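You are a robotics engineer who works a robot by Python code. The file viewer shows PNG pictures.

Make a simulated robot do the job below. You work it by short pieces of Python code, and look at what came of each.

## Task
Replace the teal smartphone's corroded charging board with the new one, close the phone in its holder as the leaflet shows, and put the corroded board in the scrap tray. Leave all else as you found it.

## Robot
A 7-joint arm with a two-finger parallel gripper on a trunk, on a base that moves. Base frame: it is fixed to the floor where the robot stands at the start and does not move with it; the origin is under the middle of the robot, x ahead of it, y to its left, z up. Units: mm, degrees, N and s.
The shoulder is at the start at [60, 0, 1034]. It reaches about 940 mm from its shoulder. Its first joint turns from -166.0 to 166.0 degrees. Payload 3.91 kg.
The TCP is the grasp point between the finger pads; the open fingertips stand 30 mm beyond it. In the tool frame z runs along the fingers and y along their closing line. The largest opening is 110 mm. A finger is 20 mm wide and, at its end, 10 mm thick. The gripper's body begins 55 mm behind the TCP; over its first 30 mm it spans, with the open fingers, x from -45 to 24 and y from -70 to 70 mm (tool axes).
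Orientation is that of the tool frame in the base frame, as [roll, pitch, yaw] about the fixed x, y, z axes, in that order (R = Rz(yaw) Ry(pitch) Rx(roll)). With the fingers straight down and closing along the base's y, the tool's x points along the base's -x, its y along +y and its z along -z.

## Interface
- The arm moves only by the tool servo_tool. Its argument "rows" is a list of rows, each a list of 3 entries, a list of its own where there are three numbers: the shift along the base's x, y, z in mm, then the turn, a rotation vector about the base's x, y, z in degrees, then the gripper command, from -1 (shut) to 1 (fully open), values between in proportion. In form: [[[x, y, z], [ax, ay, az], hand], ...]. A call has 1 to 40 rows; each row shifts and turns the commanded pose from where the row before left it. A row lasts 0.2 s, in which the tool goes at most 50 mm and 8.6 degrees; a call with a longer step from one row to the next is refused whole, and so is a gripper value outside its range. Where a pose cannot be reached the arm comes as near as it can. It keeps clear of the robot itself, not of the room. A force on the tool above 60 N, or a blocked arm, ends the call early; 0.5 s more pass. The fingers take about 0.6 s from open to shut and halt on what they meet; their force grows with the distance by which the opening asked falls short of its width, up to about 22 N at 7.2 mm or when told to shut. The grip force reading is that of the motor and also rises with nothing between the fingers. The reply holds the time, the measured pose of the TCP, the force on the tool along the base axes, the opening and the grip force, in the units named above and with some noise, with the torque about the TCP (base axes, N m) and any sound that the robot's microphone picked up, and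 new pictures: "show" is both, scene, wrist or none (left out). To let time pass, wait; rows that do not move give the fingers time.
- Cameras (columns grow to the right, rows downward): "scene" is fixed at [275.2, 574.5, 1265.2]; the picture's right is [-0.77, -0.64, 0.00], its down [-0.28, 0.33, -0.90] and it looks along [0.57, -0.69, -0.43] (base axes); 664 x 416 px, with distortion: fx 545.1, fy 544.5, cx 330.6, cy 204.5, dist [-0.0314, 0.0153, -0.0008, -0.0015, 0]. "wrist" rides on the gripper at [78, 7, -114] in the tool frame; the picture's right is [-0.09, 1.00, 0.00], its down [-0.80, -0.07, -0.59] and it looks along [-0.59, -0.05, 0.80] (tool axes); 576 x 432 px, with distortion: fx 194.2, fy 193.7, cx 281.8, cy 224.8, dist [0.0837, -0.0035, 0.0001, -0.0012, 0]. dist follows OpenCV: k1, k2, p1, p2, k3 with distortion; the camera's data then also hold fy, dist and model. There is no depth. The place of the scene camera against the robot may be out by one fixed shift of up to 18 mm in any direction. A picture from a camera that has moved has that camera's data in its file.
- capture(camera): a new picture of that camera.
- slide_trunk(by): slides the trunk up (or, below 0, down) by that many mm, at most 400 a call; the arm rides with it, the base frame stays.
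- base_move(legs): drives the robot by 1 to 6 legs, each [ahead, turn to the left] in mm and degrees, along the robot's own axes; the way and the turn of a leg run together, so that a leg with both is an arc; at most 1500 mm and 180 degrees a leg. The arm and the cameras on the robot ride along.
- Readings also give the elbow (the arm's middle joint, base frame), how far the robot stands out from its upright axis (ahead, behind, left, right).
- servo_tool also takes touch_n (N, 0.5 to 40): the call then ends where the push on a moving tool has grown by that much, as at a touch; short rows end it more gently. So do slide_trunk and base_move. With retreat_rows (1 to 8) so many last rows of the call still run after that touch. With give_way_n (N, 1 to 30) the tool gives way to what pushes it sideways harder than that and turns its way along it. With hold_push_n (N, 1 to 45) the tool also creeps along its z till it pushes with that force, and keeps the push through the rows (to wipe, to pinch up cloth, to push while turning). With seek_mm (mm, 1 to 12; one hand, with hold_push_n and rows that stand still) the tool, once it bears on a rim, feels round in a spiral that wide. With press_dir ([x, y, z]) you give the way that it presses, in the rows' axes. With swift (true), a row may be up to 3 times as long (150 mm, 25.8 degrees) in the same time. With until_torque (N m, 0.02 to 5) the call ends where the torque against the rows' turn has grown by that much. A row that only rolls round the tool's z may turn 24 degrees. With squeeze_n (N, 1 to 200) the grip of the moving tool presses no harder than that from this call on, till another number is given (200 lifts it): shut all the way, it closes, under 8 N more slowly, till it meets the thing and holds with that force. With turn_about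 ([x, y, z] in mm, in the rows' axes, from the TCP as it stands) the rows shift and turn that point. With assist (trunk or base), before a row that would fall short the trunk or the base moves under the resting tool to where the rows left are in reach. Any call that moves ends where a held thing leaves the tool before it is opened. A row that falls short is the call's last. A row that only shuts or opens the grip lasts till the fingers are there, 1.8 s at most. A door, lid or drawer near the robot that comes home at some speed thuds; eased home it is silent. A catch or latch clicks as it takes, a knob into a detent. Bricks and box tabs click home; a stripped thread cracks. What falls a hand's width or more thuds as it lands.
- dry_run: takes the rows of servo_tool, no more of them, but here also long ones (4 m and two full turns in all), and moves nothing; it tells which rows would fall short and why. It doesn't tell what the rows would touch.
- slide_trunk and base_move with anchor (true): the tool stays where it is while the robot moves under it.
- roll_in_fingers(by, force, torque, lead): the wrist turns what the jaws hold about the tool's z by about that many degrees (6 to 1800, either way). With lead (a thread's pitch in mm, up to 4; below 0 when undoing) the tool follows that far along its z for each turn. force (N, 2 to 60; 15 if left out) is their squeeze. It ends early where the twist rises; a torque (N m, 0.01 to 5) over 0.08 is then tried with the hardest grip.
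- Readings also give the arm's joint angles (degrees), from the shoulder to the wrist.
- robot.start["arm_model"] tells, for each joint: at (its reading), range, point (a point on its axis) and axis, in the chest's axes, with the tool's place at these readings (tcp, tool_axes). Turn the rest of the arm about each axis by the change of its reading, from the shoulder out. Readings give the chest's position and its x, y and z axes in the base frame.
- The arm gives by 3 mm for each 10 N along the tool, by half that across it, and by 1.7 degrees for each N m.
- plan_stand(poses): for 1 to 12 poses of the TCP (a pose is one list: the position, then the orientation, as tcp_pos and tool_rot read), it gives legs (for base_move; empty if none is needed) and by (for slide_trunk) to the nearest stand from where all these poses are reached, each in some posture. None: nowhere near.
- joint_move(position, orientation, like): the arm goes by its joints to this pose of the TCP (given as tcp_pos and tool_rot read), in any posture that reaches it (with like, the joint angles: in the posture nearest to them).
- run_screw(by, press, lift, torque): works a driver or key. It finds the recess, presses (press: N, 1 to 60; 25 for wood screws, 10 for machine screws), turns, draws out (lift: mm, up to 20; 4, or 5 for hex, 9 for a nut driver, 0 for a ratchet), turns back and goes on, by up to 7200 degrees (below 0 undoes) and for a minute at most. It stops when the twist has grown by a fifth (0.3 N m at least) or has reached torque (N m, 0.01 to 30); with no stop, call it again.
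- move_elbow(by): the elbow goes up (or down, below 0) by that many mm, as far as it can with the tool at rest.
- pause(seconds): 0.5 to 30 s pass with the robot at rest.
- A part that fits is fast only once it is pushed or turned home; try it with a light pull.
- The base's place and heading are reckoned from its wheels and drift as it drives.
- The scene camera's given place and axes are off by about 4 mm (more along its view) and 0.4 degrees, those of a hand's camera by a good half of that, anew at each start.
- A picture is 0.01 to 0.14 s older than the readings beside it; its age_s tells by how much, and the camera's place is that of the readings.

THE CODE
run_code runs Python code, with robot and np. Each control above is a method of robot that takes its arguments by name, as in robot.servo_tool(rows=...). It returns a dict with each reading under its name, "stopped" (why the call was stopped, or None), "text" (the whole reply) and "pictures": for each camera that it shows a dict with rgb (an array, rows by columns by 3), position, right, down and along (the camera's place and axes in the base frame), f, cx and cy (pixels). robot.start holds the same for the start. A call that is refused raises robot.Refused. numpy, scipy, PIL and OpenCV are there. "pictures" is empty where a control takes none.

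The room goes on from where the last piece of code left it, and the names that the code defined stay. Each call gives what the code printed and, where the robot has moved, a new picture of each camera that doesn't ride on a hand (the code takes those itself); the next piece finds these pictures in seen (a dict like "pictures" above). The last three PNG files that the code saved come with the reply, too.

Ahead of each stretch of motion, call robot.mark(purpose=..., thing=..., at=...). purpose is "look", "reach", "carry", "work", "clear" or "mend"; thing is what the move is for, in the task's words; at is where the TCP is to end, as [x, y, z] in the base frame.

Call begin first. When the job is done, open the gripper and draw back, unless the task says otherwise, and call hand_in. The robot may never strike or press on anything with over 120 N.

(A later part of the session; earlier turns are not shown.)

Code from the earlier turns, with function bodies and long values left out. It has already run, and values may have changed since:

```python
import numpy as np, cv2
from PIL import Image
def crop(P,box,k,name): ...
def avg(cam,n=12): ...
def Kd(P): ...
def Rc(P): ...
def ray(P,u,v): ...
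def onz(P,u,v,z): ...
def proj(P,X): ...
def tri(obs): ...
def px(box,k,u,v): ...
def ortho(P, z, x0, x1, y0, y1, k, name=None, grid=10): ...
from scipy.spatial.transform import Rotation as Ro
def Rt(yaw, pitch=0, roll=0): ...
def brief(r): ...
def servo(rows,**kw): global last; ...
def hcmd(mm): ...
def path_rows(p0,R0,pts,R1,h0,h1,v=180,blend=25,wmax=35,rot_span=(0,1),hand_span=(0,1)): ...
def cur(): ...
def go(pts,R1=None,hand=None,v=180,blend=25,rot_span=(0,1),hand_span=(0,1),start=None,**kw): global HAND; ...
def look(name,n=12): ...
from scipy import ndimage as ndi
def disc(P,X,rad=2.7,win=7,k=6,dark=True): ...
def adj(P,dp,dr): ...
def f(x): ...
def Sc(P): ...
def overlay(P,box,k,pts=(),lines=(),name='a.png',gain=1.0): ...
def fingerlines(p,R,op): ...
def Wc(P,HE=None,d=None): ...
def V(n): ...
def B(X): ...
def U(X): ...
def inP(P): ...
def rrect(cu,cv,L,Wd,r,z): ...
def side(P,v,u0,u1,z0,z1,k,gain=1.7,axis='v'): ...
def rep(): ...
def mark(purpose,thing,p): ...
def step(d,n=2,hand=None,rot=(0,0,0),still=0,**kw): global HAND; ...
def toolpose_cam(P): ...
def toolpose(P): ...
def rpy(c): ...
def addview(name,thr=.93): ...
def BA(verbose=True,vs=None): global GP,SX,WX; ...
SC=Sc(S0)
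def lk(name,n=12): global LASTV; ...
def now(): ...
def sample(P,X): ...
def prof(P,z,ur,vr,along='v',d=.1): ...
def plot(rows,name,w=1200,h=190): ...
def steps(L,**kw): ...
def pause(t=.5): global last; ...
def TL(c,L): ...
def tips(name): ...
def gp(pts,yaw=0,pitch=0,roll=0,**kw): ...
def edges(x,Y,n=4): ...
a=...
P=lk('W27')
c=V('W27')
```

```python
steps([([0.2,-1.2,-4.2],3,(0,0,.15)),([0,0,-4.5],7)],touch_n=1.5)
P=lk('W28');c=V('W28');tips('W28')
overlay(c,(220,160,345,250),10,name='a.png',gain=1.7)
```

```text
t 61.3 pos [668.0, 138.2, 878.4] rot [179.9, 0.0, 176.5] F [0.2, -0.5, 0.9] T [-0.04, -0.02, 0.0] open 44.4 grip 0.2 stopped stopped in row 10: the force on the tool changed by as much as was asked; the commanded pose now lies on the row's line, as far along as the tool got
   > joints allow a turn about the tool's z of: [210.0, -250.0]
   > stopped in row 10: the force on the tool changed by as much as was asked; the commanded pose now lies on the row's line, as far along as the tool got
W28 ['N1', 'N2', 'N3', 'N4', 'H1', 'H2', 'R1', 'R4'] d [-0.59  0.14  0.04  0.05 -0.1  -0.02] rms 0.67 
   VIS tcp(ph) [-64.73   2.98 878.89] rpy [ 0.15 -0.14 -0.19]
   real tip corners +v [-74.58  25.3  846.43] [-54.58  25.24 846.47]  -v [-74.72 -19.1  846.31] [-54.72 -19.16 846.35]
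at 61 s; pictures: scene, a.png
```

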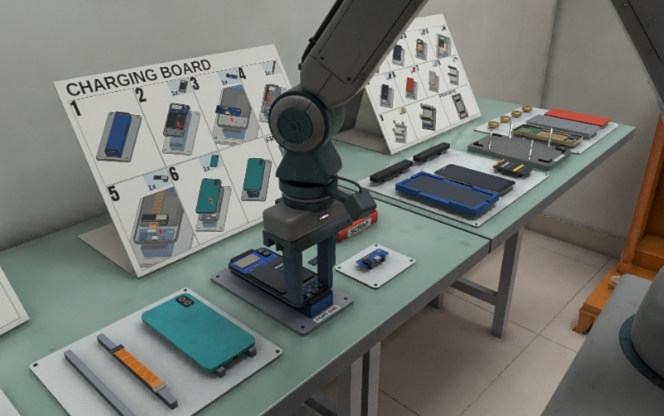

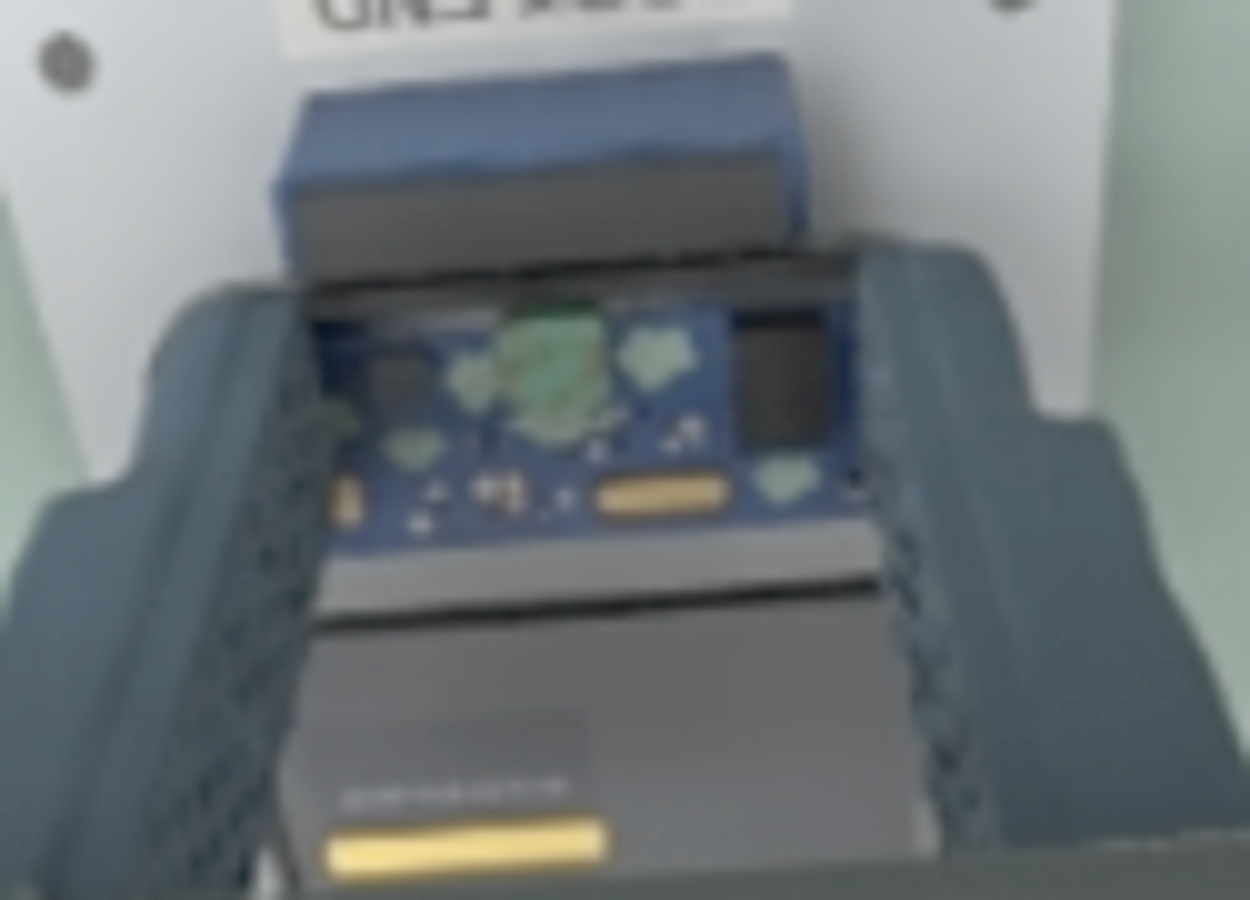

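```python
HAND=hcmd(31)
steps([([0,0.5,0.2],1),([0,0,0],3)])
P=lk('Gold');c=V('Gold');tips('Gold')
overlay(c,(220,160,345,250),10,name='a.png',gain=1.7)
```

```text
t 62.5 pos [666.9, 138.7, 879.7] rot [179.9, 0.0, 176.5] F [0.6, 0.6, 0.1] T [-0.02, 0.0, -0.05] open 37.3 grip 17.0 stopped None
   > mean force: [-0.13, 0.53, 0.33]
   > joints allow a turn about the tool's z of: [210.0, -250.0]
Gold ['N1', 'N2', 'N3', 'N4', 'H1', 'H2', 'R1', 'R4'] d [-0.06  0.11 -0.47 -0.02 -0.01  0.01] rms 0.63 
   VIS tcp(ph) [-64.78   3.72 878.88] rpy [ 0.18 -0.1  -0.18]
   real tip corners +v [-74.66  22.5  846.43] [-54.66  22.44 846.46]  -v [-74.78 -14.8  846.31] [-54.78 -14.86 846.34]
at 63 s; pictures: scene, a.png
```

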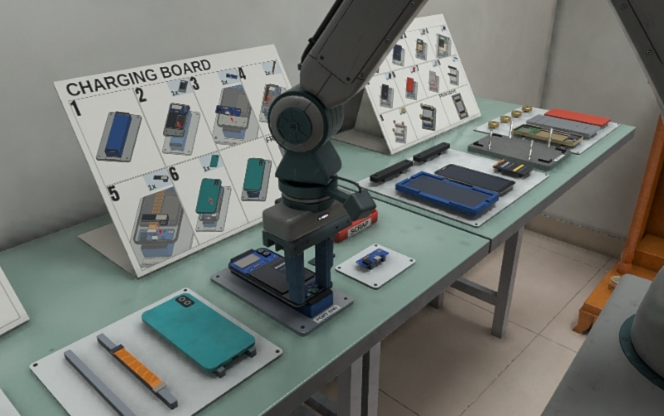

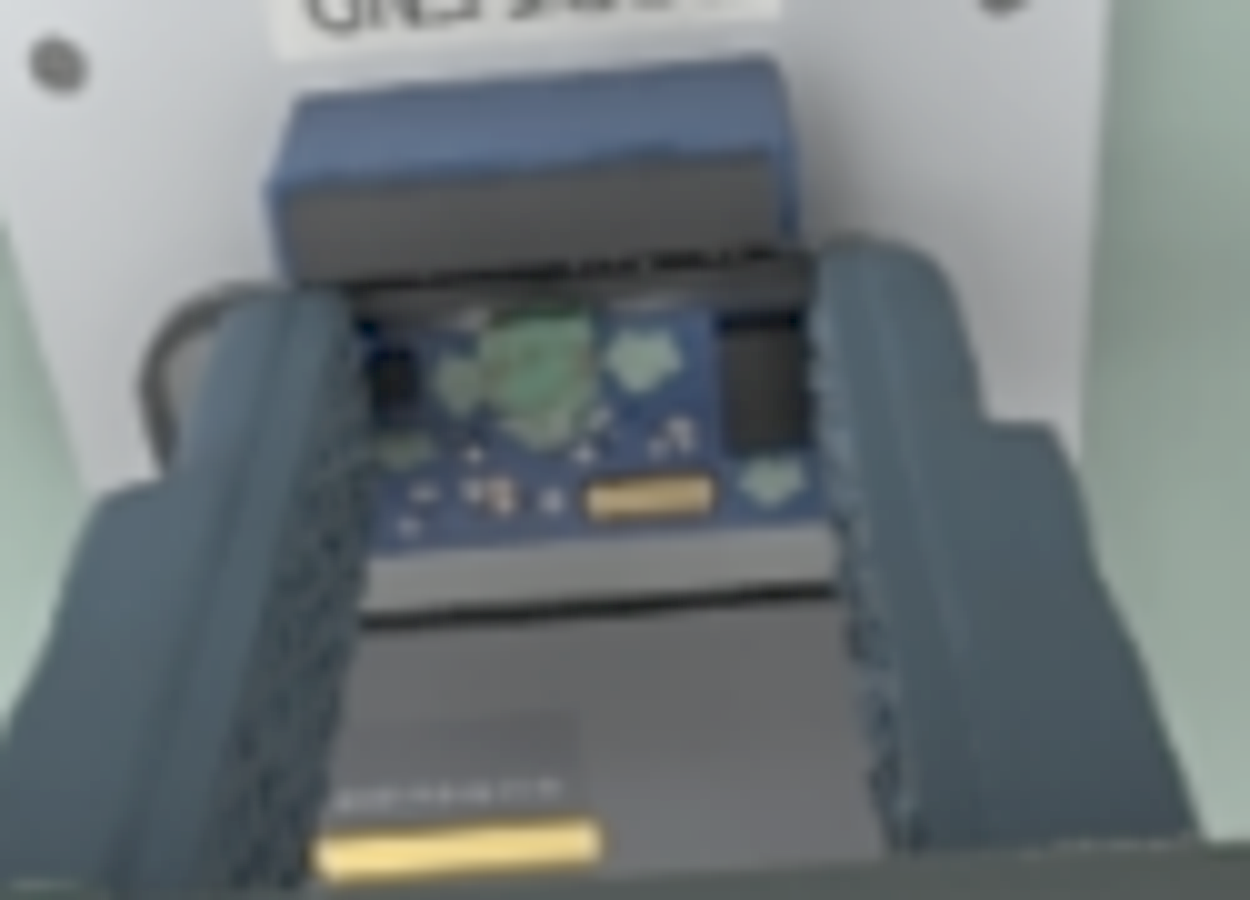

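```python
mark('work','corroded charging board',[-64.8,3.7,890])
HAND=-1
steps([([0,0,5],6),([0,0,6],3)])
P=lk('W29');c=V('W29');tips('W29')
overlay(c,(220,160,345,250),10,name='a.png',gain=1.7)
overlay(Sc(P['S']),(275,255,345,315),14,name='b.png',gain=1.8)
a=[ortho(inP(Q),837,10,130,-270,-130,4,None,20) for Q in (V('W3'),SC)];Image.fromarray(np.hstack(a)).save('c.png')
```

```text
t 64.7 pos [667.3, 137.8, 889.3] rot [179.9, -0.1, 176.5] F [0.0, -0.5, 0.1] T [-0.03, 0.02, 0.03] open 36.9 grip 21.4 stopped None
   > joints allow a turn about the tool's z of: [210.0, -250.0]
W29 ['N1', 'N2', 'N3', 'N4', 'H1', 'H2', 'R1', 'R4'] d [-0.34  0.04  0.4   0.04 -0.07  0.01] rms 0.62 
   VIS tcp(ph) [-64.57   3.4  890.11] rpy [ 0.18 -0.08 -0.17]
   real tip corners +v [-74.48  21.99 857.66] [-54.48  21.93 857.68]  -v [-74.58 -14.91 857.54] [-54.58 -14.97 857.57]
at 65 s; pictures: scene, a.png, b.png, c.png
```

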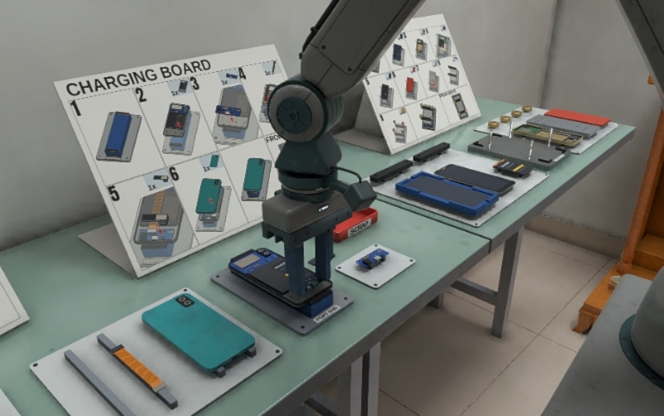

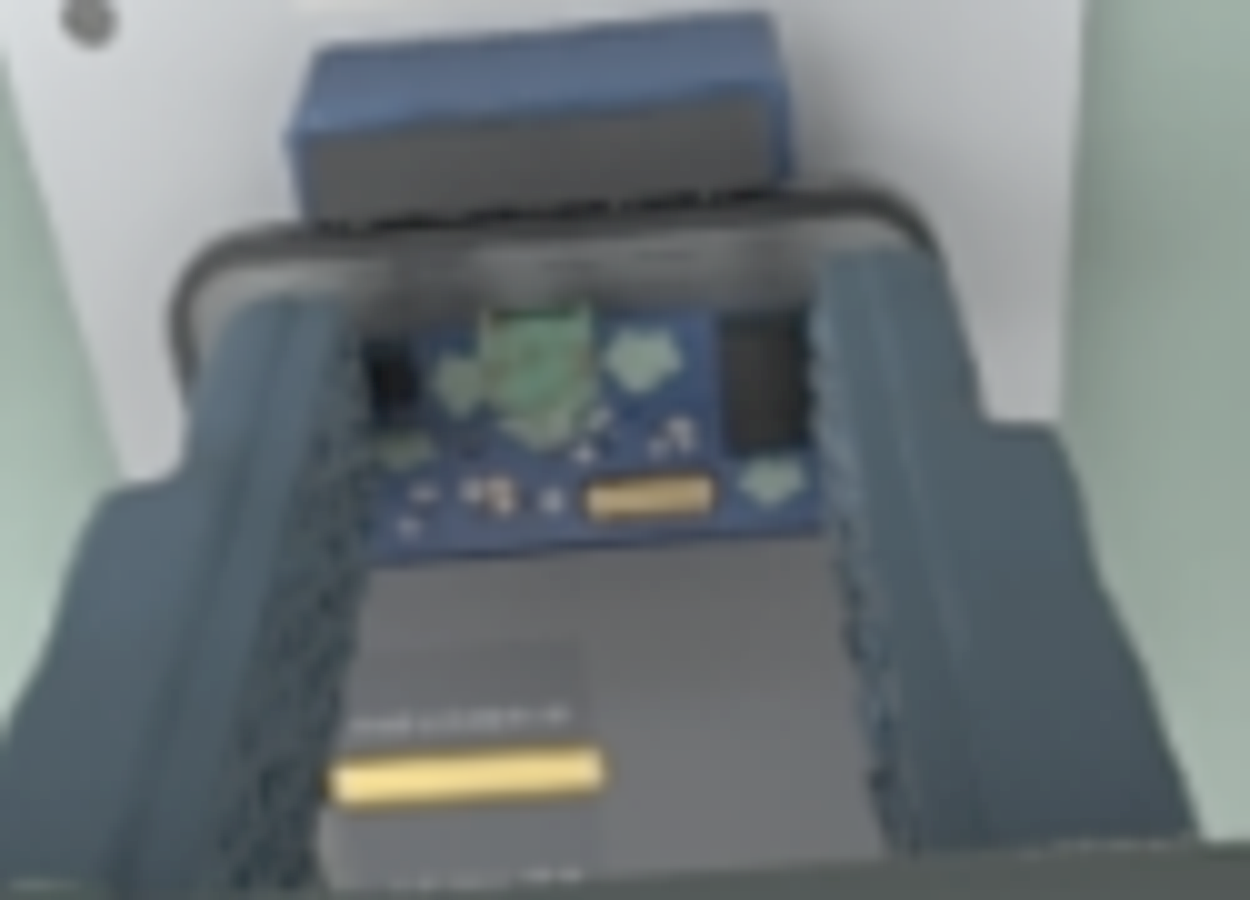

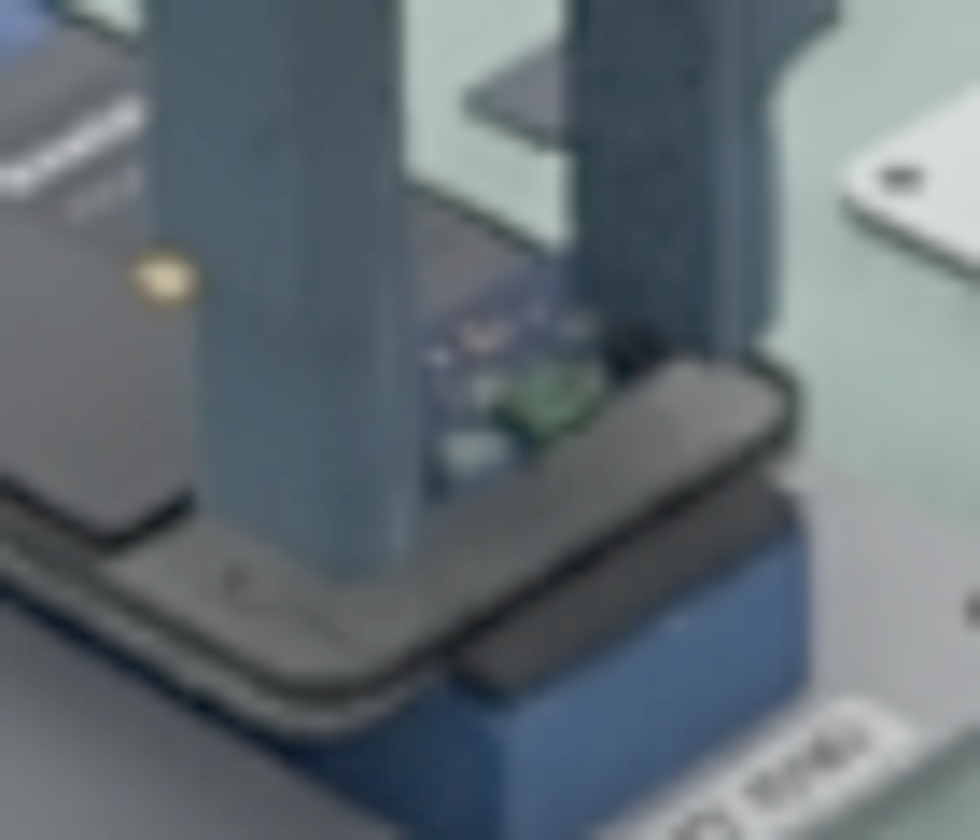

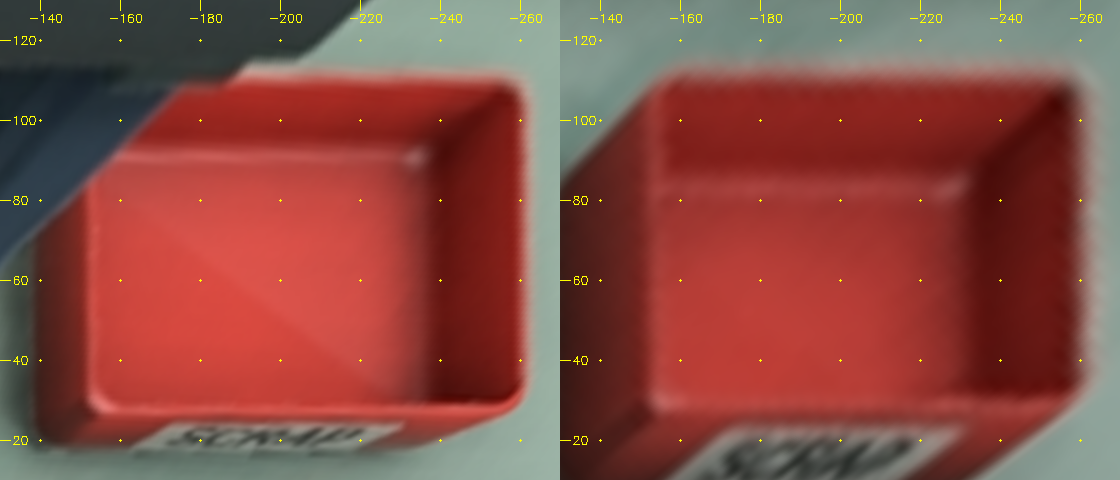

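```python
mark('carry','corroded charging board',[62,-203,854])
gp([[-64.6,3.4,903],[62,-203,903],[62,-203,860]],v=150,blend=22)
steps([([0,0,-3],2),([0,0,-7],8)],touch_n=1.5)
P=lk('W30');c=V('W30');tips('W30')
crop(P,(0,0,576,432),2,'a.png')
```

```text
t 68.0 pos [783.1, -74.8, 859.5] rot [-179.9, 0.2, 177.2] F [0.7, 1.0, -1.2] T [-0.02, -0.01, -0.02] open 36.9 grip 21.7 stopped None
   > joints allow a turn about the tool's z of: [220.0, -210.0]
t 69.7 pos [781.1, -74.0, 855.0] rot [-179.9, 0.2, 177.2] F [0.0, 0.5, 0.4] T [0.03, 0.0, -0.01] open 36.9 grip 21.7 stopped stopped in row 6: the force on the tool changed by as much as was asked; the commanded pose now lies on the row's line, as far along as the tool got
   > joints allow a turn about the tool's z of: [220.0, -210.0]
   > stopped in row 6: the force on the tool changed by as much as was asked; the commanded pose now lies on the row's line, as far along as the tool got
W30 ['N3', 'N4', 'H4'] d [-0.11 -0.51 -0.04  0.02 -0.11 -0.07] rms 0.67 
   VIS tcp(ph) [  61.23 -203.73  855.58] rpy [-0.11 -0.37  0.35]
   real tip corners +v [  51.33 -185.4   822.98] [  71.33 -185.27  823.11]  -v [  51.56 -222.29  823.05] [  71.55 -222.17  823.18]
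at 70 s; pictures: scene, a.png
```

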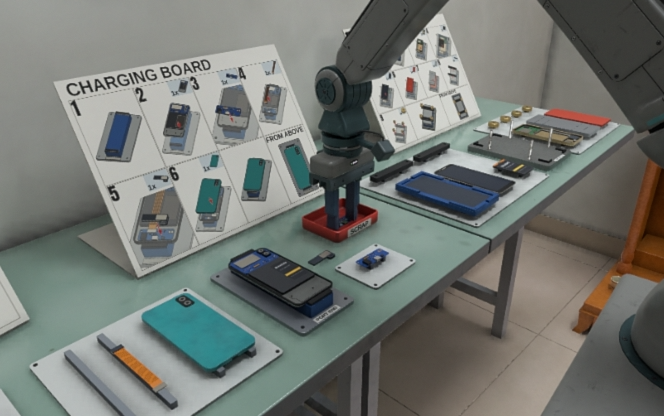

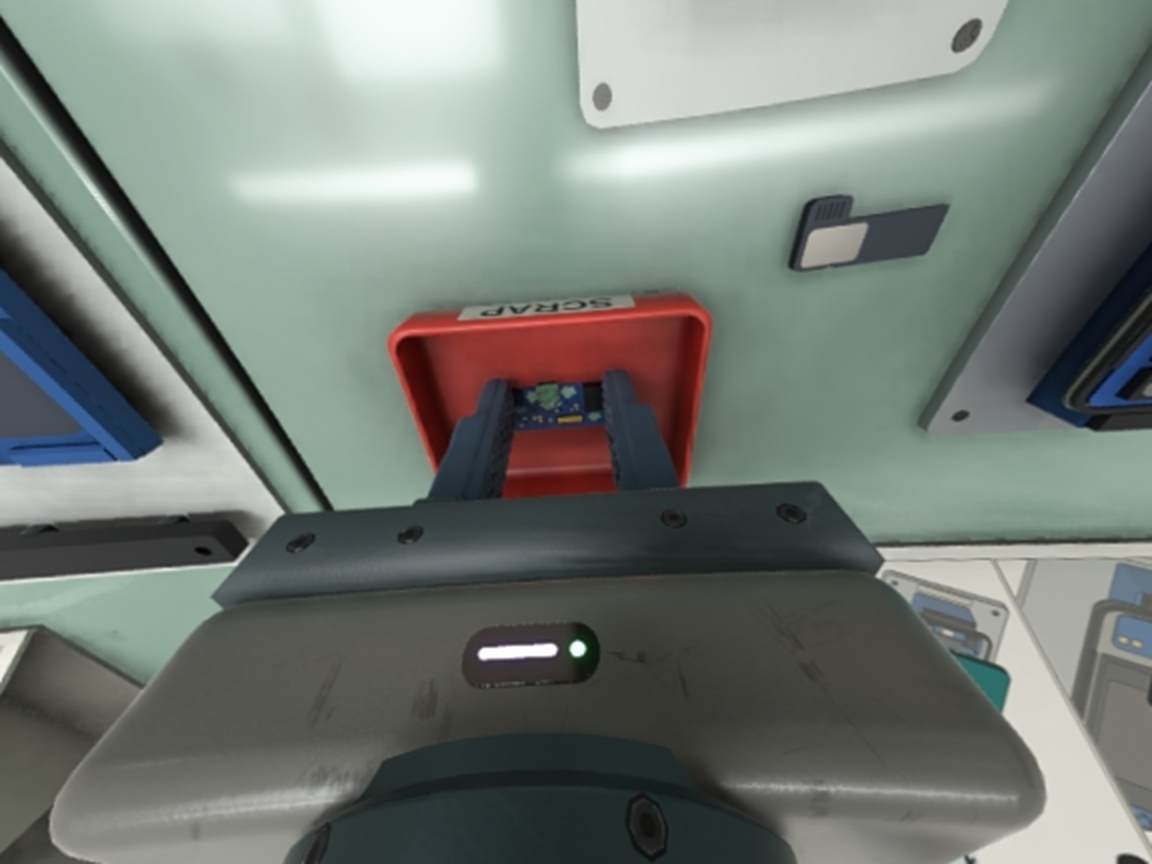

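```python
def holes(views,guess,rad=1.2):
    out=[]
    for g in guess:
        ob=[]
        for n in views:
            Q=inP(V(n));uv,cc,Y=disc(Q,np.array(g,float),rad=rad,win=1.5,k=12);ob.append((Q,*uv));print('  ',n,round(cc,2),Y)
        if len(ob)>1: X,e=tri(ob);print(X,e);out.append(X)
    return out
HN=holes(['W19','W20','W3','W4'],[(-46.4,-114.7,831),(-54.2,-146.6,831)])
mark('clear','corroded charging board',[61,-204,890])
HAND=hcmd(45);steps([([0,0,0],1)])
mark('reach','new charging board',[-61,-135.6,864.2])
gp([[61.2,-203.7,895],[-61,-135.6,895],[-61,-135.6,871]],yaw=-1.5,v=130,blend=20,rot_span=(.2,.9))
P=lk('W31');c=V('W31');tips('W31')
overlay(c,(220,160,345,250),10,name='a.png',gain=1.5)
```

```text
W19 0.97 [ -46.4  -114.72  831.  ]
   W20 0.98 [ -46.34 -114.68  831.  ]
   W3 0.98 [ -46.39 -115.03  831.  ]
   W4 0.98 [ -46.37 -115.11  831.  ]
[ -46.5  -114.56  831.74] [0.03, 0.04, 0.03, 0.02]
   W19 0.98 [ -54.22 -146.54  831.  ]
   W20 0.97 [ -54.19 -146.6   831.  ]
   W3 0.99 [ -54.2  -146.65  831.  ]
   W4 0.99 [ -54.19 -146.85  831.  ]
[ -54.26 -146.35  831.47] [0.03, 0.04, 0.04, 0.03]
t 70.2 pos [781.2, -73.9, 854.8] rot [-179.9, 0.2, 177.2] F [-1.6, -0.4, 0.7] T [0.01, -0.03, 0.03] open 44.8 grip 0.0 stopped None
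   > mean force: [0.03, 0.16, 0.07]
   > joints allow a turn about the tool's z of: [220.0, -210.0]
t 72.8 pos [663.2, 0.9, 871.5] rot [-179.9, -0.2, 175.4] F [0.2, 0.2, -0.8] T [0.02, -0.01, -0.02] open 44.8 grip 0.1 stopped None
   > joints allow a turn about the tool's z of: [220.0, -230.0]
W31 ['N1', 'N2', 'H1', 'H2', 'R3'] d [-0.37 -0.13  0.15 -0.02 -0.02 -0.02] rms 0.49 
   VIS tcp(ph) [ -60.93 -134.65  871.75] rpy [-0.11  0.11 -1.39]
   real tip corners +v [ -70.45 -112.07  839.23] [ -50.45 -112.56  839.19]  -v [ -71.53 -156.86  839.31] [ -51.54 -157.35  839.27]
at 73 s; pictures: scene, a.png
```

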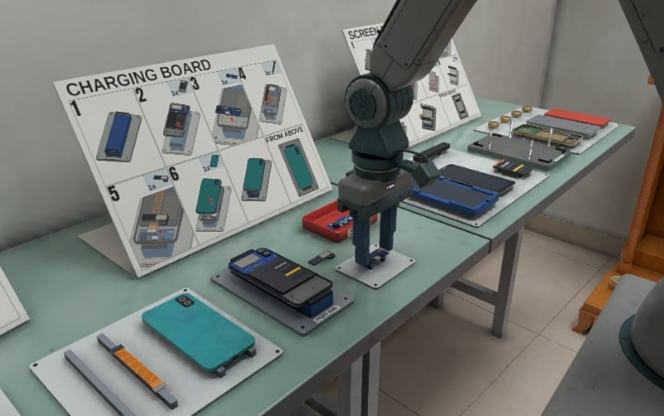

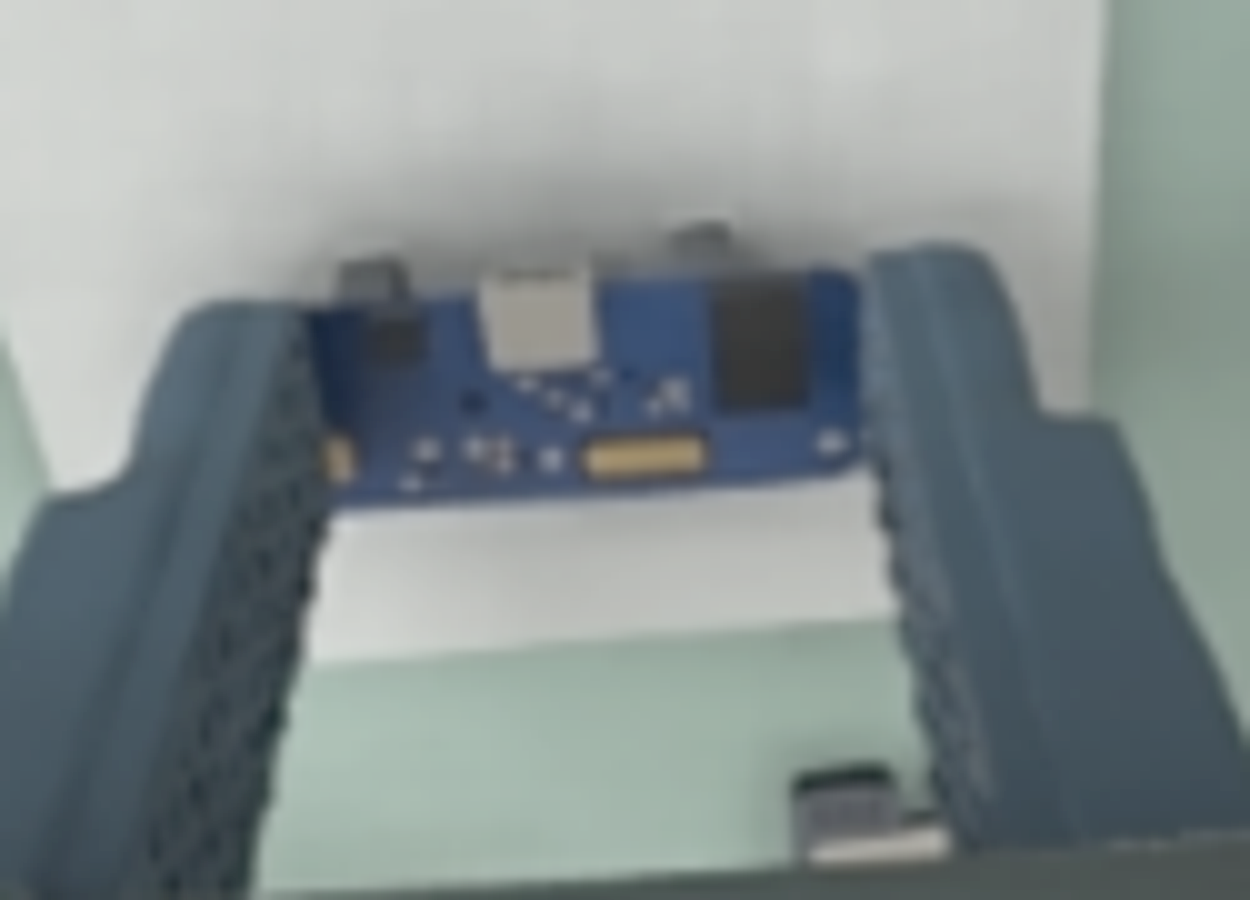

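```python
def blob(Q,X,hu,hv,k=10,ch=None):
    X=np.array(X,float)
    for it in range(3):
        us=X[0]+np.arange(-hu,hu+1e-6,1/k);vs=X[1]+np.arange(-hv,hv+1e-6,1/k);A,Bq=np.meshgrid(us,vs,indexing='ij')
        s=sample(Q,np.stack([A,Bq,np.full_like(A,X[2])],-1));g=s@[.4,.55,.05]
        lo,hi=np.percentile(g,15),np.percentile(g,97);w=np.clip((g-lo)/(hi-lo)-.35,0,.35)
        lab,n=ndi.label(w>0);l=lab[len(us)//2,len(vs)//2] or 1+np.argmax(ndi.sum(w,lab,range(1,n+1)));w=w*(lab==l)
        X[0]=(w*A).sum()/w.sum();X[1]=(w*Bq).sum()/w.sum()
    return X
FE={'sock':((-51.3,8,846.6),3,7),'s1':((-53.3,-11.9,846.3),1.5,1.9),'s2':((-49.9,-13.9,846.3),1.4,1.6),'s3':((-51.5,-.6,846.3),1.5,1.6),'padA':((-52.7,-20.5,846),3.4,2.3)}
def rz(a): return Ro.from_euler('z',a,degrees=True).as_matrix()
def feat(views,T,names):
    out={}
    for f in names:
        X,hu,hv=FE[f];ob=[]
        for n in views:
            if (f,n) in SKIP: continue
            Q=inP(V(n));Y=blob(Q,T(np.array(X)),hu,hv);ob.append((Q,*proj(Q,Y)[0]))
        out[f],e=tri(ob);print(f,out[f],e)
    return out
SKIP={('padA','W31'),('padA','W27'),('padA','W28'),('s3','W22'),('s3','W23'),('s3','W21')}
Tn=lambda X: rz(-1.44)@(X-[-50.7,25,846])+[-46.5,-114.6,831.5]
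FN=feat(['W19','W20','W3','W4','W31','W22'],Tn,FE)
FO=feat(['W19','W20','W21','W22','W23','W27','W28'],lambda X:X,['s1','s2','s3','padA'])
for f in FO: print(f,FN[f]-Tn(FO[f]))
```

```text
sock [ -47.39 -131.62  832.06] [0.05, 0.01, 0.05, 0.04, 0.01, 0.07]
code50:7: RuntimeWarning: invalid value encountered in divide
  lo,hi=np.percentile(g,15),np.percentile(g,97);w=np.clip((g-lo)/(hi-lo)-.35,0,.35)
Traceback (most recent call last):
  File "code50", line 24, in <module>
    FN=feat(['W19','W20','W3','W4','W31','W22'],Tn,FE)
  File "code50", line 19, in feat
    Q=inP(V(n));Y=blob(Q,T(np.array(X)),hu,hv);ob.append((Q,*proj(Q,Y)[0]))
                  ~~~~^^^^^^^^^^^^^^^^^^^^^^^^
  File "code50", line 8, in blob
    lab,n=ndi.label(w>0);l=lab[len(us)//2,len(vs)//2] or 1+np.argmax(ndi.sum(w,lab,range(1,n+1)));w=w*(lab==l)
                                                           ~~~~~~~~~^^^^^^^^^^^^^^^^^^^^^^^^^^^^^
ValueError: attempt to get argmax of an empty sequence
at 73 s; pictures: none, as the robot has not moved
```

```python
FN=feat(['W19','W20','W3','W4','W31'],Tn,FE)
FO=feat(['W19','W20','W21','W22','W23','W27','W28'],lambda X:X,['s1','s2','s3','padA'])
for f in FO: print(f,FN[f]-Tn(FO[f]))
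for n in ['W27','W28','Gold']: print(n,blob(inP(V(n)),FE['sock'][0],3,7))
```

```text
sock [ -47.38 -131.63  832.01] [0.05, 0.01, 0.03, 0.01, 0.02]
s1 [ -50.   -151.29  831.87] [0.04, 0.04, 0.07, 0.05, 0.1]
s2 [ -46.67 -153.27  831.88] [0.08, 0.06, 0.01, 0.08, 0.05]
s3 [ -47.9  -140.12  831.87] [0.04, 0.07, 0.05, 0.02, 0.13]
padA [ -49.61 -160.    831.5 ] [0.02, 0.02, 0.02, 0.01]
s1 [-53.44 -11.77 846.23] [0.02, 0.04, 0.04, 0.08, 0.11, 0.21, 0.16]
s2 [-50.01 -13.67 846.21] [0.07, 0.07, 0.04, 0.06, 0.18, 0.11, 0.05]
s3 [-51.64  -0.55 846.24] [0.02, 0.02, 0.06, 0.04]
padA [-52.81 -20.47 845.84] [0.03, 0.06, 0.06, 0.04, 0.13]
s1 [ 0.16 -0.01  0.14]
s2 [0.11 0.01 0.16]
s3 [ 0.18 -0.    0.13]
padA [ 0.13 -0.    0.16]
W27 [-51.35   7.77 846.6 ]
W28 [-51.45   7.95 846.6 ]
Gold [-51.4    7.72 846.6 ]
at 73 s; pictures: none, as the robot has not moved
```

```python
steps([([0,-0.5,-4.5],3),([0,0,-2.2],3)],touch_n=1.5)
P=lk('W32');c=V('W32');tips('W32')
```

```text
t 74.3 pos [662.4, -0.7, 864.6] rot [-179.9, -0.1, 175.4] F [-0.4, 0.0, 0.0] T [0.01, 0.04, -0.01] open 44.8 grip 0.1 stopped None
   > joints allow a turn about the tool's z of: [220.0, -230.0]
W32 ['N1', 'N2', 'H1', 'H2', 'R3'] d [ 0.49  0.74  0.12  0.05 -0.   -0.  ] rms 0.71 
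   VIS tcp(ph) [ -61.03 -136.13  864.79] rpy [-0.1   0.05 -1.38]
   real tip corners +v [ -70.52 -113.55  832.25] [ -50.52 -114.03  832.24]  -v [ -71.59 -158.34  832.33] [ -51.6  -158.82  832.32]
at 74 s; pictures: scene
```

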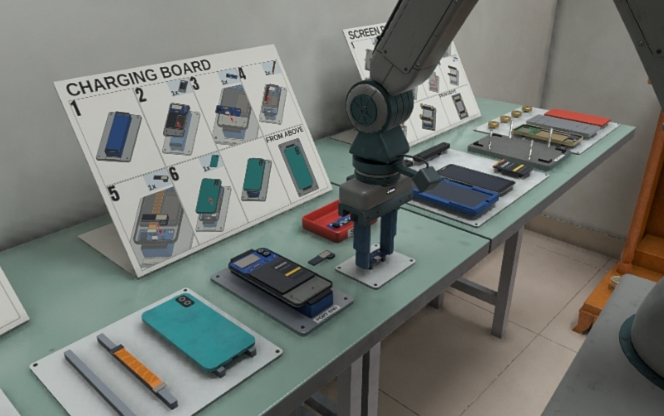

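```python
HAND=-1
steps([([0,0,0],1)],squeeze_n=6)
steps([([0,0,0],1)],squeeze_n=200)
P=lk('Gnew');c=V('Gnew');tips('Gnew')
Image.fromarray(np.vstack([overlay(V(n),(235,178,325,228),12,name=None,gain=1.6) for n in('W29','Gnew')])).save('a.png')
for f in ['sock','s1','s2','s3']:
    X,hu,hv=FE[f];print(f,blob(inP(c),FN[f],hu,hv)-FN[f],blob(inP(V('W32')),FN[f],hu,hv)-FN[f])
```

```text
t 75.3 pos [662.6, -0.7, 864.4] rot [-179.7, -0.1, 174.9] F [0.0, -0.5, -0.3] T [0.01, 0.01, 0.01] open 37.8 grip 3.8 stopped None
   > mean force: [-0.12, -0.09, 0.22]
   > joints allow a turn about the tool's z of: [220.0, -230.0]
t 76.0 pos [662.6, -0.7, 864.4] rot [-179.7, -0.1, 174.9] F [-0.2, -0.7, 0.6] T [0.0, -0.03, 0.01] open 37.2 grip 20.1 stopped None
   > mean force: [-0.28, -0.19, -0.03]
   > joints allow a turn about the tool's z of: [220.0, -230.0]
Gnew ['N1', 'N2', 'H1', 'H2', 'R3'] d [ 0.25 -0.05 -0.27  0.1  -0.01 -0.  ] rms 0.57 
   VIS tcp(ph) [ -60.89 -136.13  864.61] rpy [-0.11  0.06 -1.82]
   real tip corners +v [ -70.33 -117.29  832.08] [ -50.34 -117.93  832.06]  -v [ -71.51 -154.47  832.15] [ -51.52 -155.11  832.13]
sock [-0.09 -1.15  0.  ] [-0.07  0.07  0.  ]
s1 [-0.06 -1.18  0.  ] [0.06 0.   0.  ]
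s2 [-0.17 -1.32  0.  ] [-0.02  0.04  0.  ]
s3 [-0.09 -1.26  0.  ] [-0.07  0.06  0.  ]
at 76 s; pictures: scene, a.png
```

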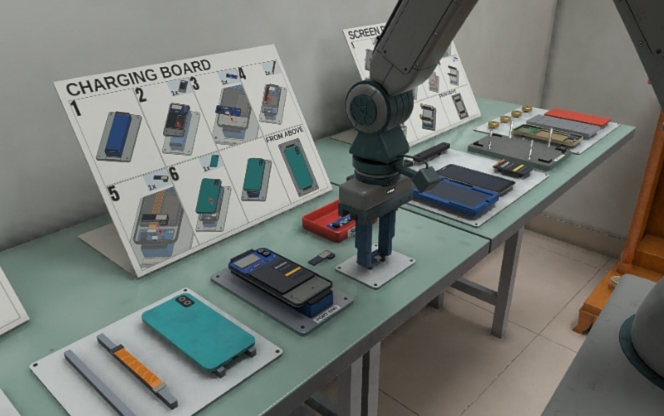

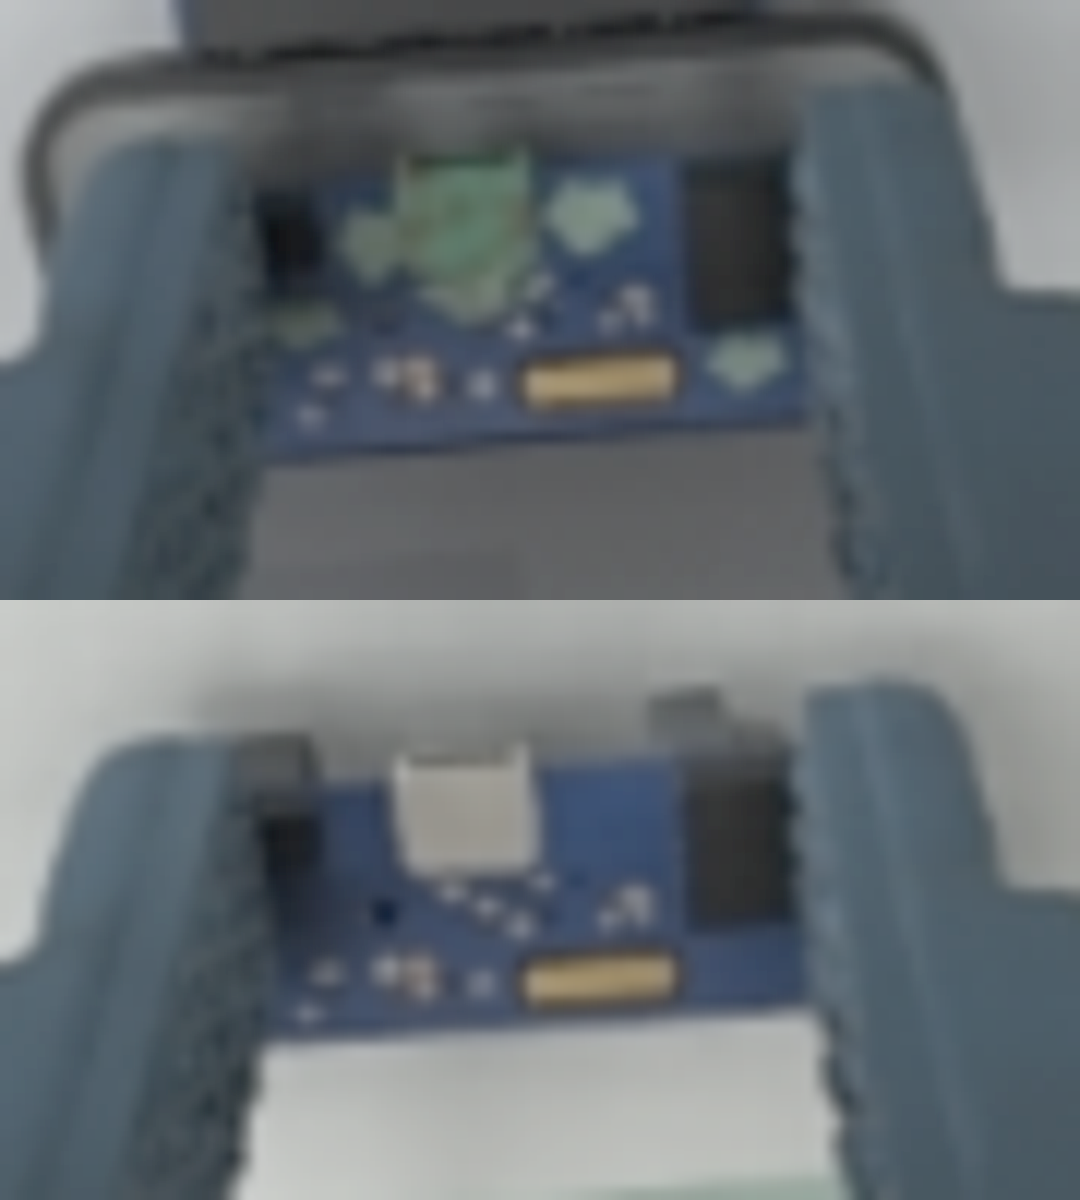

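```python
FO['sock']=np.array([-51.4,7.85,846.36])
ci=inP(V('Gnew'));names=['sock','s1','s2','s3']
FT={f:ci['R'].T@(blob(ci,FN[f]+[0,-1.2,0],*FE[f][1:])-ci['p']) for f in names}
Rw=Rt(-.1,.06,-.11).as_matrix();TB=np.mean([FO[f]-Rw@FT[f] for f in names],0);print([FO[f]-Rw@FT[f] for f in names],TB)
mark('carry','new charging board',TB)
gp([[-60.9,-136.1,897],[TB[0],TB[1],897],TB+[0,0,5.5]],yaw=-.1,v=110,blend=14,rot_span=(.15,.85))
def berr(n):
    c=inP(V(n));e=np.array([c['p']+c['R']@FT[f]-FO[f] for f in names]);print('   board offset from seat',e.mean(0))
    m=np.array([blob(c,c['p']+c['R']@FT[f],*FE[f][1:])-(c['p']+c['R']@FT[f]) for f in names]);print('   in-hand drift',m.mean(0));return e.mean(0)
P=lk('W33');c=V('W33');berr('W33')
overlay(c,(220,160,345,250),10,name='a.png',gain=1.7)
```

```text
[array([-64.71,   4.09, 878.95]), array([-64.75,   4.23, 878.97]), array([-64.6 ,   4.35, 878.95]), array([-64.7 ,   4.31, 878.98])] [-64.69   4.25 878.96]
t 78.9 pos [666.4, 139.9, 883.9] rot [179.7, 0.1, 176.9] F [-0.2, 0.5, -0.1] T [-0.04, 0.0, -0.01] open 37.2 grip 21.1 stopped None
   > joints allow a turn about the tool's z of: [210.0, -250.0]
W33 ['N1', 'N2', 'N3', 'N4', 'H1', 'H2', 'R1', 'R4'] d [ 0.79 -0.51 -0.11  0.   -0.01  0.04] rms 0.48 
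   VIS tcp(ph) [-64.89   3.71 883.63] rpy [ 0.32 -0.11  0.19]
   board offset from seat [-0.07 -0.22  4.64]
   in-hand drift [ 0.02 -0.    0.  ]
at 79 s; pictures: scene, a.png
```

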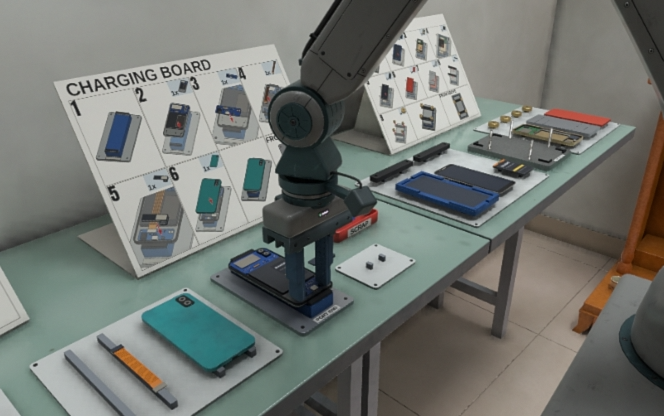

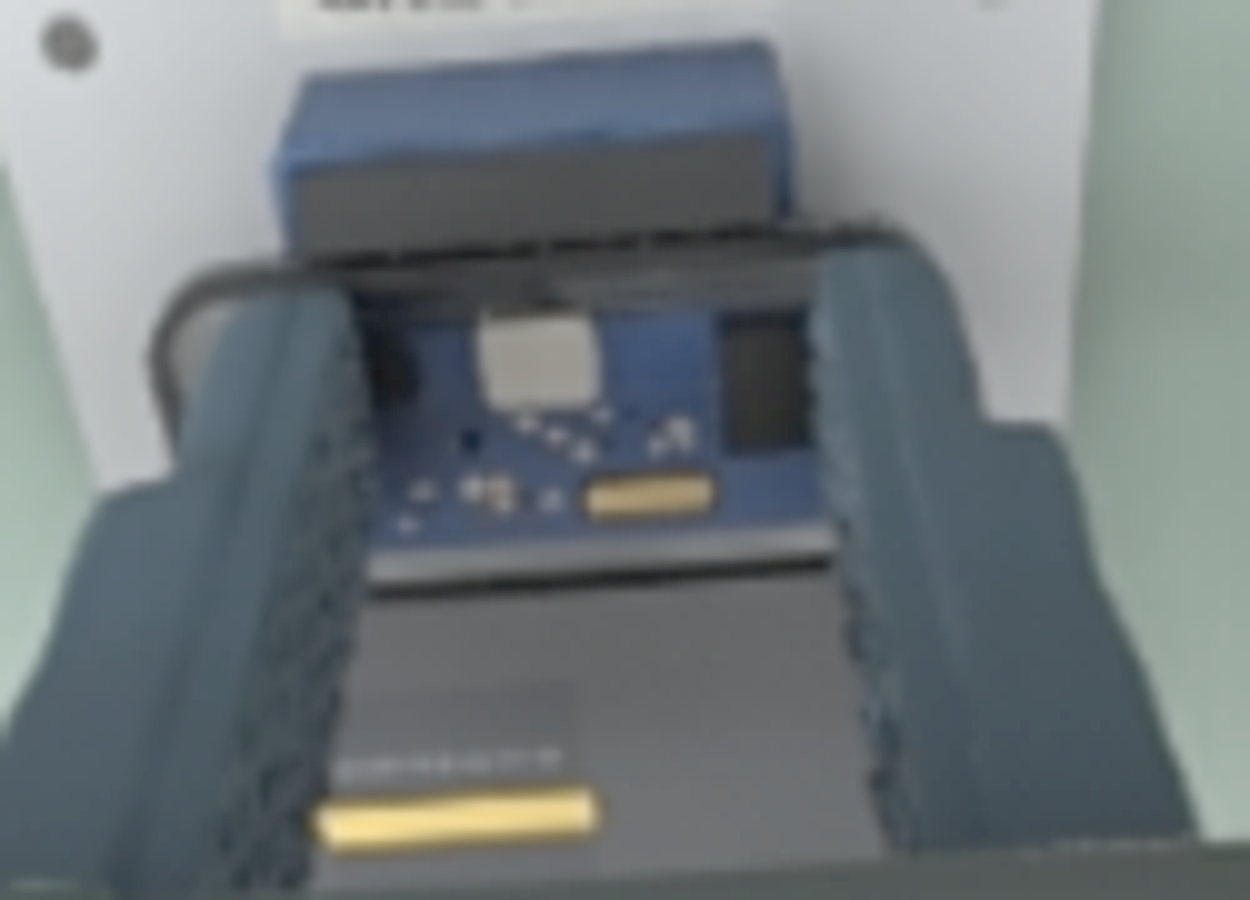

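```python
steps([([0,0,-6],10)],touch_n=3)
P=lk('W34');c=V('W34');berr('W34')
overlay(c,(220,160,345,250),10,name='a.png',gain=1.7)
```

```text
t 81.3 pos [666.5, 139.7, 879.7] rot [179.8, 0.1, 176.9] F [0.2, 0.4, 3.1] T [-0.04, 0.0, 0.01] open 37.2 grip 20.9 stopped None
   > joints allow a turn about the tool's z of: [210.0, -250.0]
W34 ['N1', 'N2', 'N3', 'N4', 'H1', 'H2', 'R1', 'R4'] d [ 0.88  0.2  -0.37  0.01 -0.04 -0.03] rms 0.58 
   VIS tcp(ph) [-64.62   4.   879.01] rpy [ 0.25 -0.13  0.16]
   board offset from seat [0.22 0.02 0.04]
   in-hand drift [ 0.05 -0.04  0.  ]
at 81 s; pictures: scene, a.png
```

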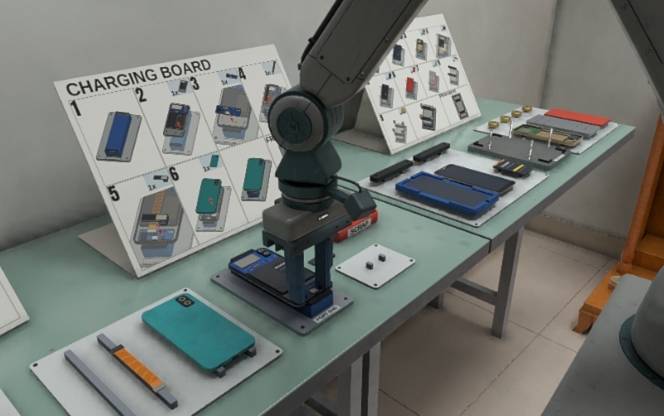

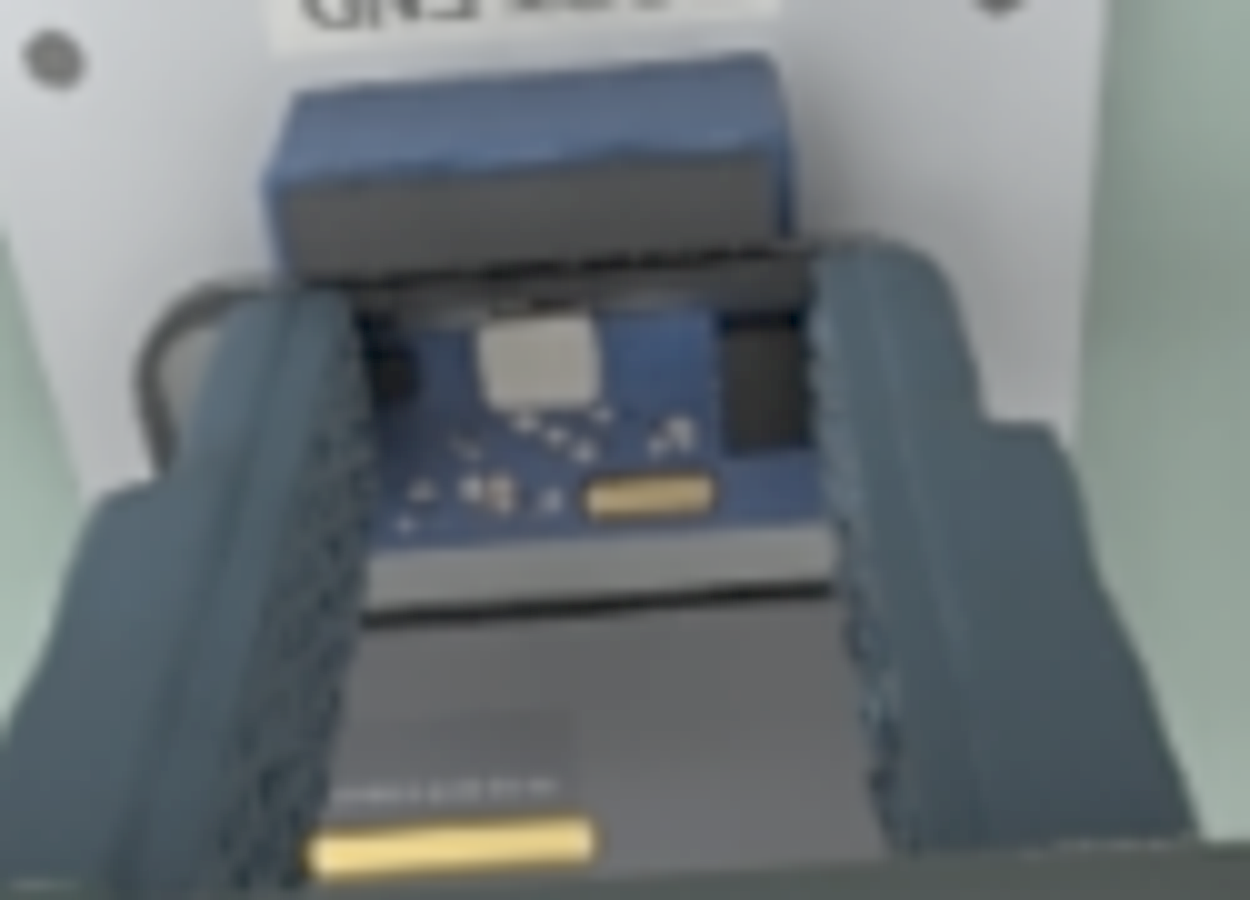

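```python
mark('work','new charging board',TB)
steps([([0,0,-1.8],3),([0,0,0],2)])
P=lk('W35');c=V('W35');berr('W35');tips('W35')
```

```text
t 82.4 pos [666.5, 139.8, 879.6] rot [179.8, 0.1, 176.9] F [-0.3, 0.4, 6.2] T [-0.08, -0.01, -0.02] open 37.2 grip 20.8 stopped None
   > mean force: [-0.48, -0.1, 5.7]
   > joints allow a turn about the tool's z of: [210.0, -250.0]
W35 ['N1', 'N2', 'N3', 'N4', 'H1', 'H2', 'R1', 'R4'] d [ 0.92  0.17 -0.4  -0.02 -0.04 -0.04] rms 0.66 
   VIS tcp(ph) [-64.58   4.02 878.89] rpy [ 0.21 -0.14  0.15]
   board offset from seat [ 0.26  0.02 -0.07]
   in-hand drift [ 0.07 -0.05  0.  ]
   real tip corners +v [-74.55  22.72 846.44] [-54.55  22.77 846.49]  -v [-74.45 -14.48 846.3 ] [-54.45 -14.43 846.35]
at 82 s; pictures: scene
```

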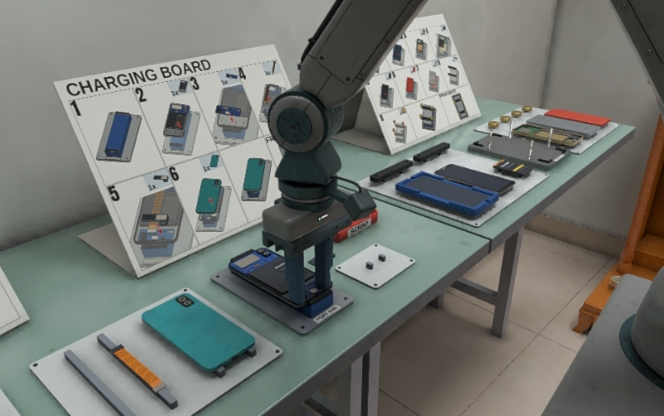

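```python
mark('clear','new charging board',[-64.6,4,900])
steps([([0,0,2.0],1)])
HAND=hcmd(44);steps([([0,0,0],1)])
P=lk('W36');c=inP(V('W36'))
for f in names: print(f,blob(c,FO[f],*FE[f][1:])-FO[f])
mark('reach','flex cable',[41.2,221.4,864.3])
gp([[-64.6,4,905],[41.2,221.4,905],[41.2,221.4,870]],pitch=.6,roll=.1,yaw=.1,v=150,blend=22,hand=hcmd(20),hand_span=(.25,1))
P=lk('W37');c=V('W37');tips('W37')
crop(P,(0,0,576,432),2,'a.png')
overlay(Sc(P['S']),(275,265,345,320),14,name='b.png',gain=1.6)
```

```text
t 82.9 pos [666.6, 139.7, 879.6] rot [179.8, 0.1, 176.9] F [-0.3, 0.6, 1.0] T [-0.02, 0.01, 0.02] open 37.2 grip 20.1 stopped None
   > joints allow a turn about the tool's z of: [210.0, -250.0]
t 83.5 pos [666.6, 139.9, 879.7] rot [179.8, 0.1, 176.9] F [0.3, 0.1, 0.3] T [0.02, -0.02, 0.0] open 43.8 grip 0.0 stopped None
   > mean force: [0.08, 0.05, 0.57]
   > joints allow a turn about the tool's z of: [210.0, -250.0]
W36 ['N1', 'N2', 'N3', 'N4', 'H1', 'H2', 'R1', 'R4'] d [ 0.87  0.17 -0.42  0.01 -0.02 -0.03] rms 0.53 
   VIS tcp(ph) [-64.53   4.17 878.99] rpy [ 0.28 -0.09  0.17]
sock [0.24 0.18 0.  ]
s1 [0.27 0.03 0.  ]
s2 [ 0.17 -0.    0.  ]
s3 [ 0.29 -0.06  0.  ]
t 86.8 pos [786.5, 350.8, 870.0] rot [-180.0, -0.8, 176.8] F [-0.1, 0.6, 0.6] T [-0.05, 0.01, 0.03] open 19.8 grip 0.0 stopped None
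   > joints allow a turn about the tool's z of: [160.0, -240.0]
W37 ['R3', 'R4', 'H3'] d [ 0.2  -0.73  0.    0.05 -0.01 -0.07] rms 0.62 
   VIS tcp(ph) [ 41.52 221.05 870.13] rpy [0.13 0.76 0.07]
   real tip corners +v [ 31.08 231.01 837.79] [ 51.07 231.03 837.52]  -v [ 31.1  211.21 837.74] [ 51.1  211.23 837.47]
at 87 s; pictures: scene, a.png, b.png
```

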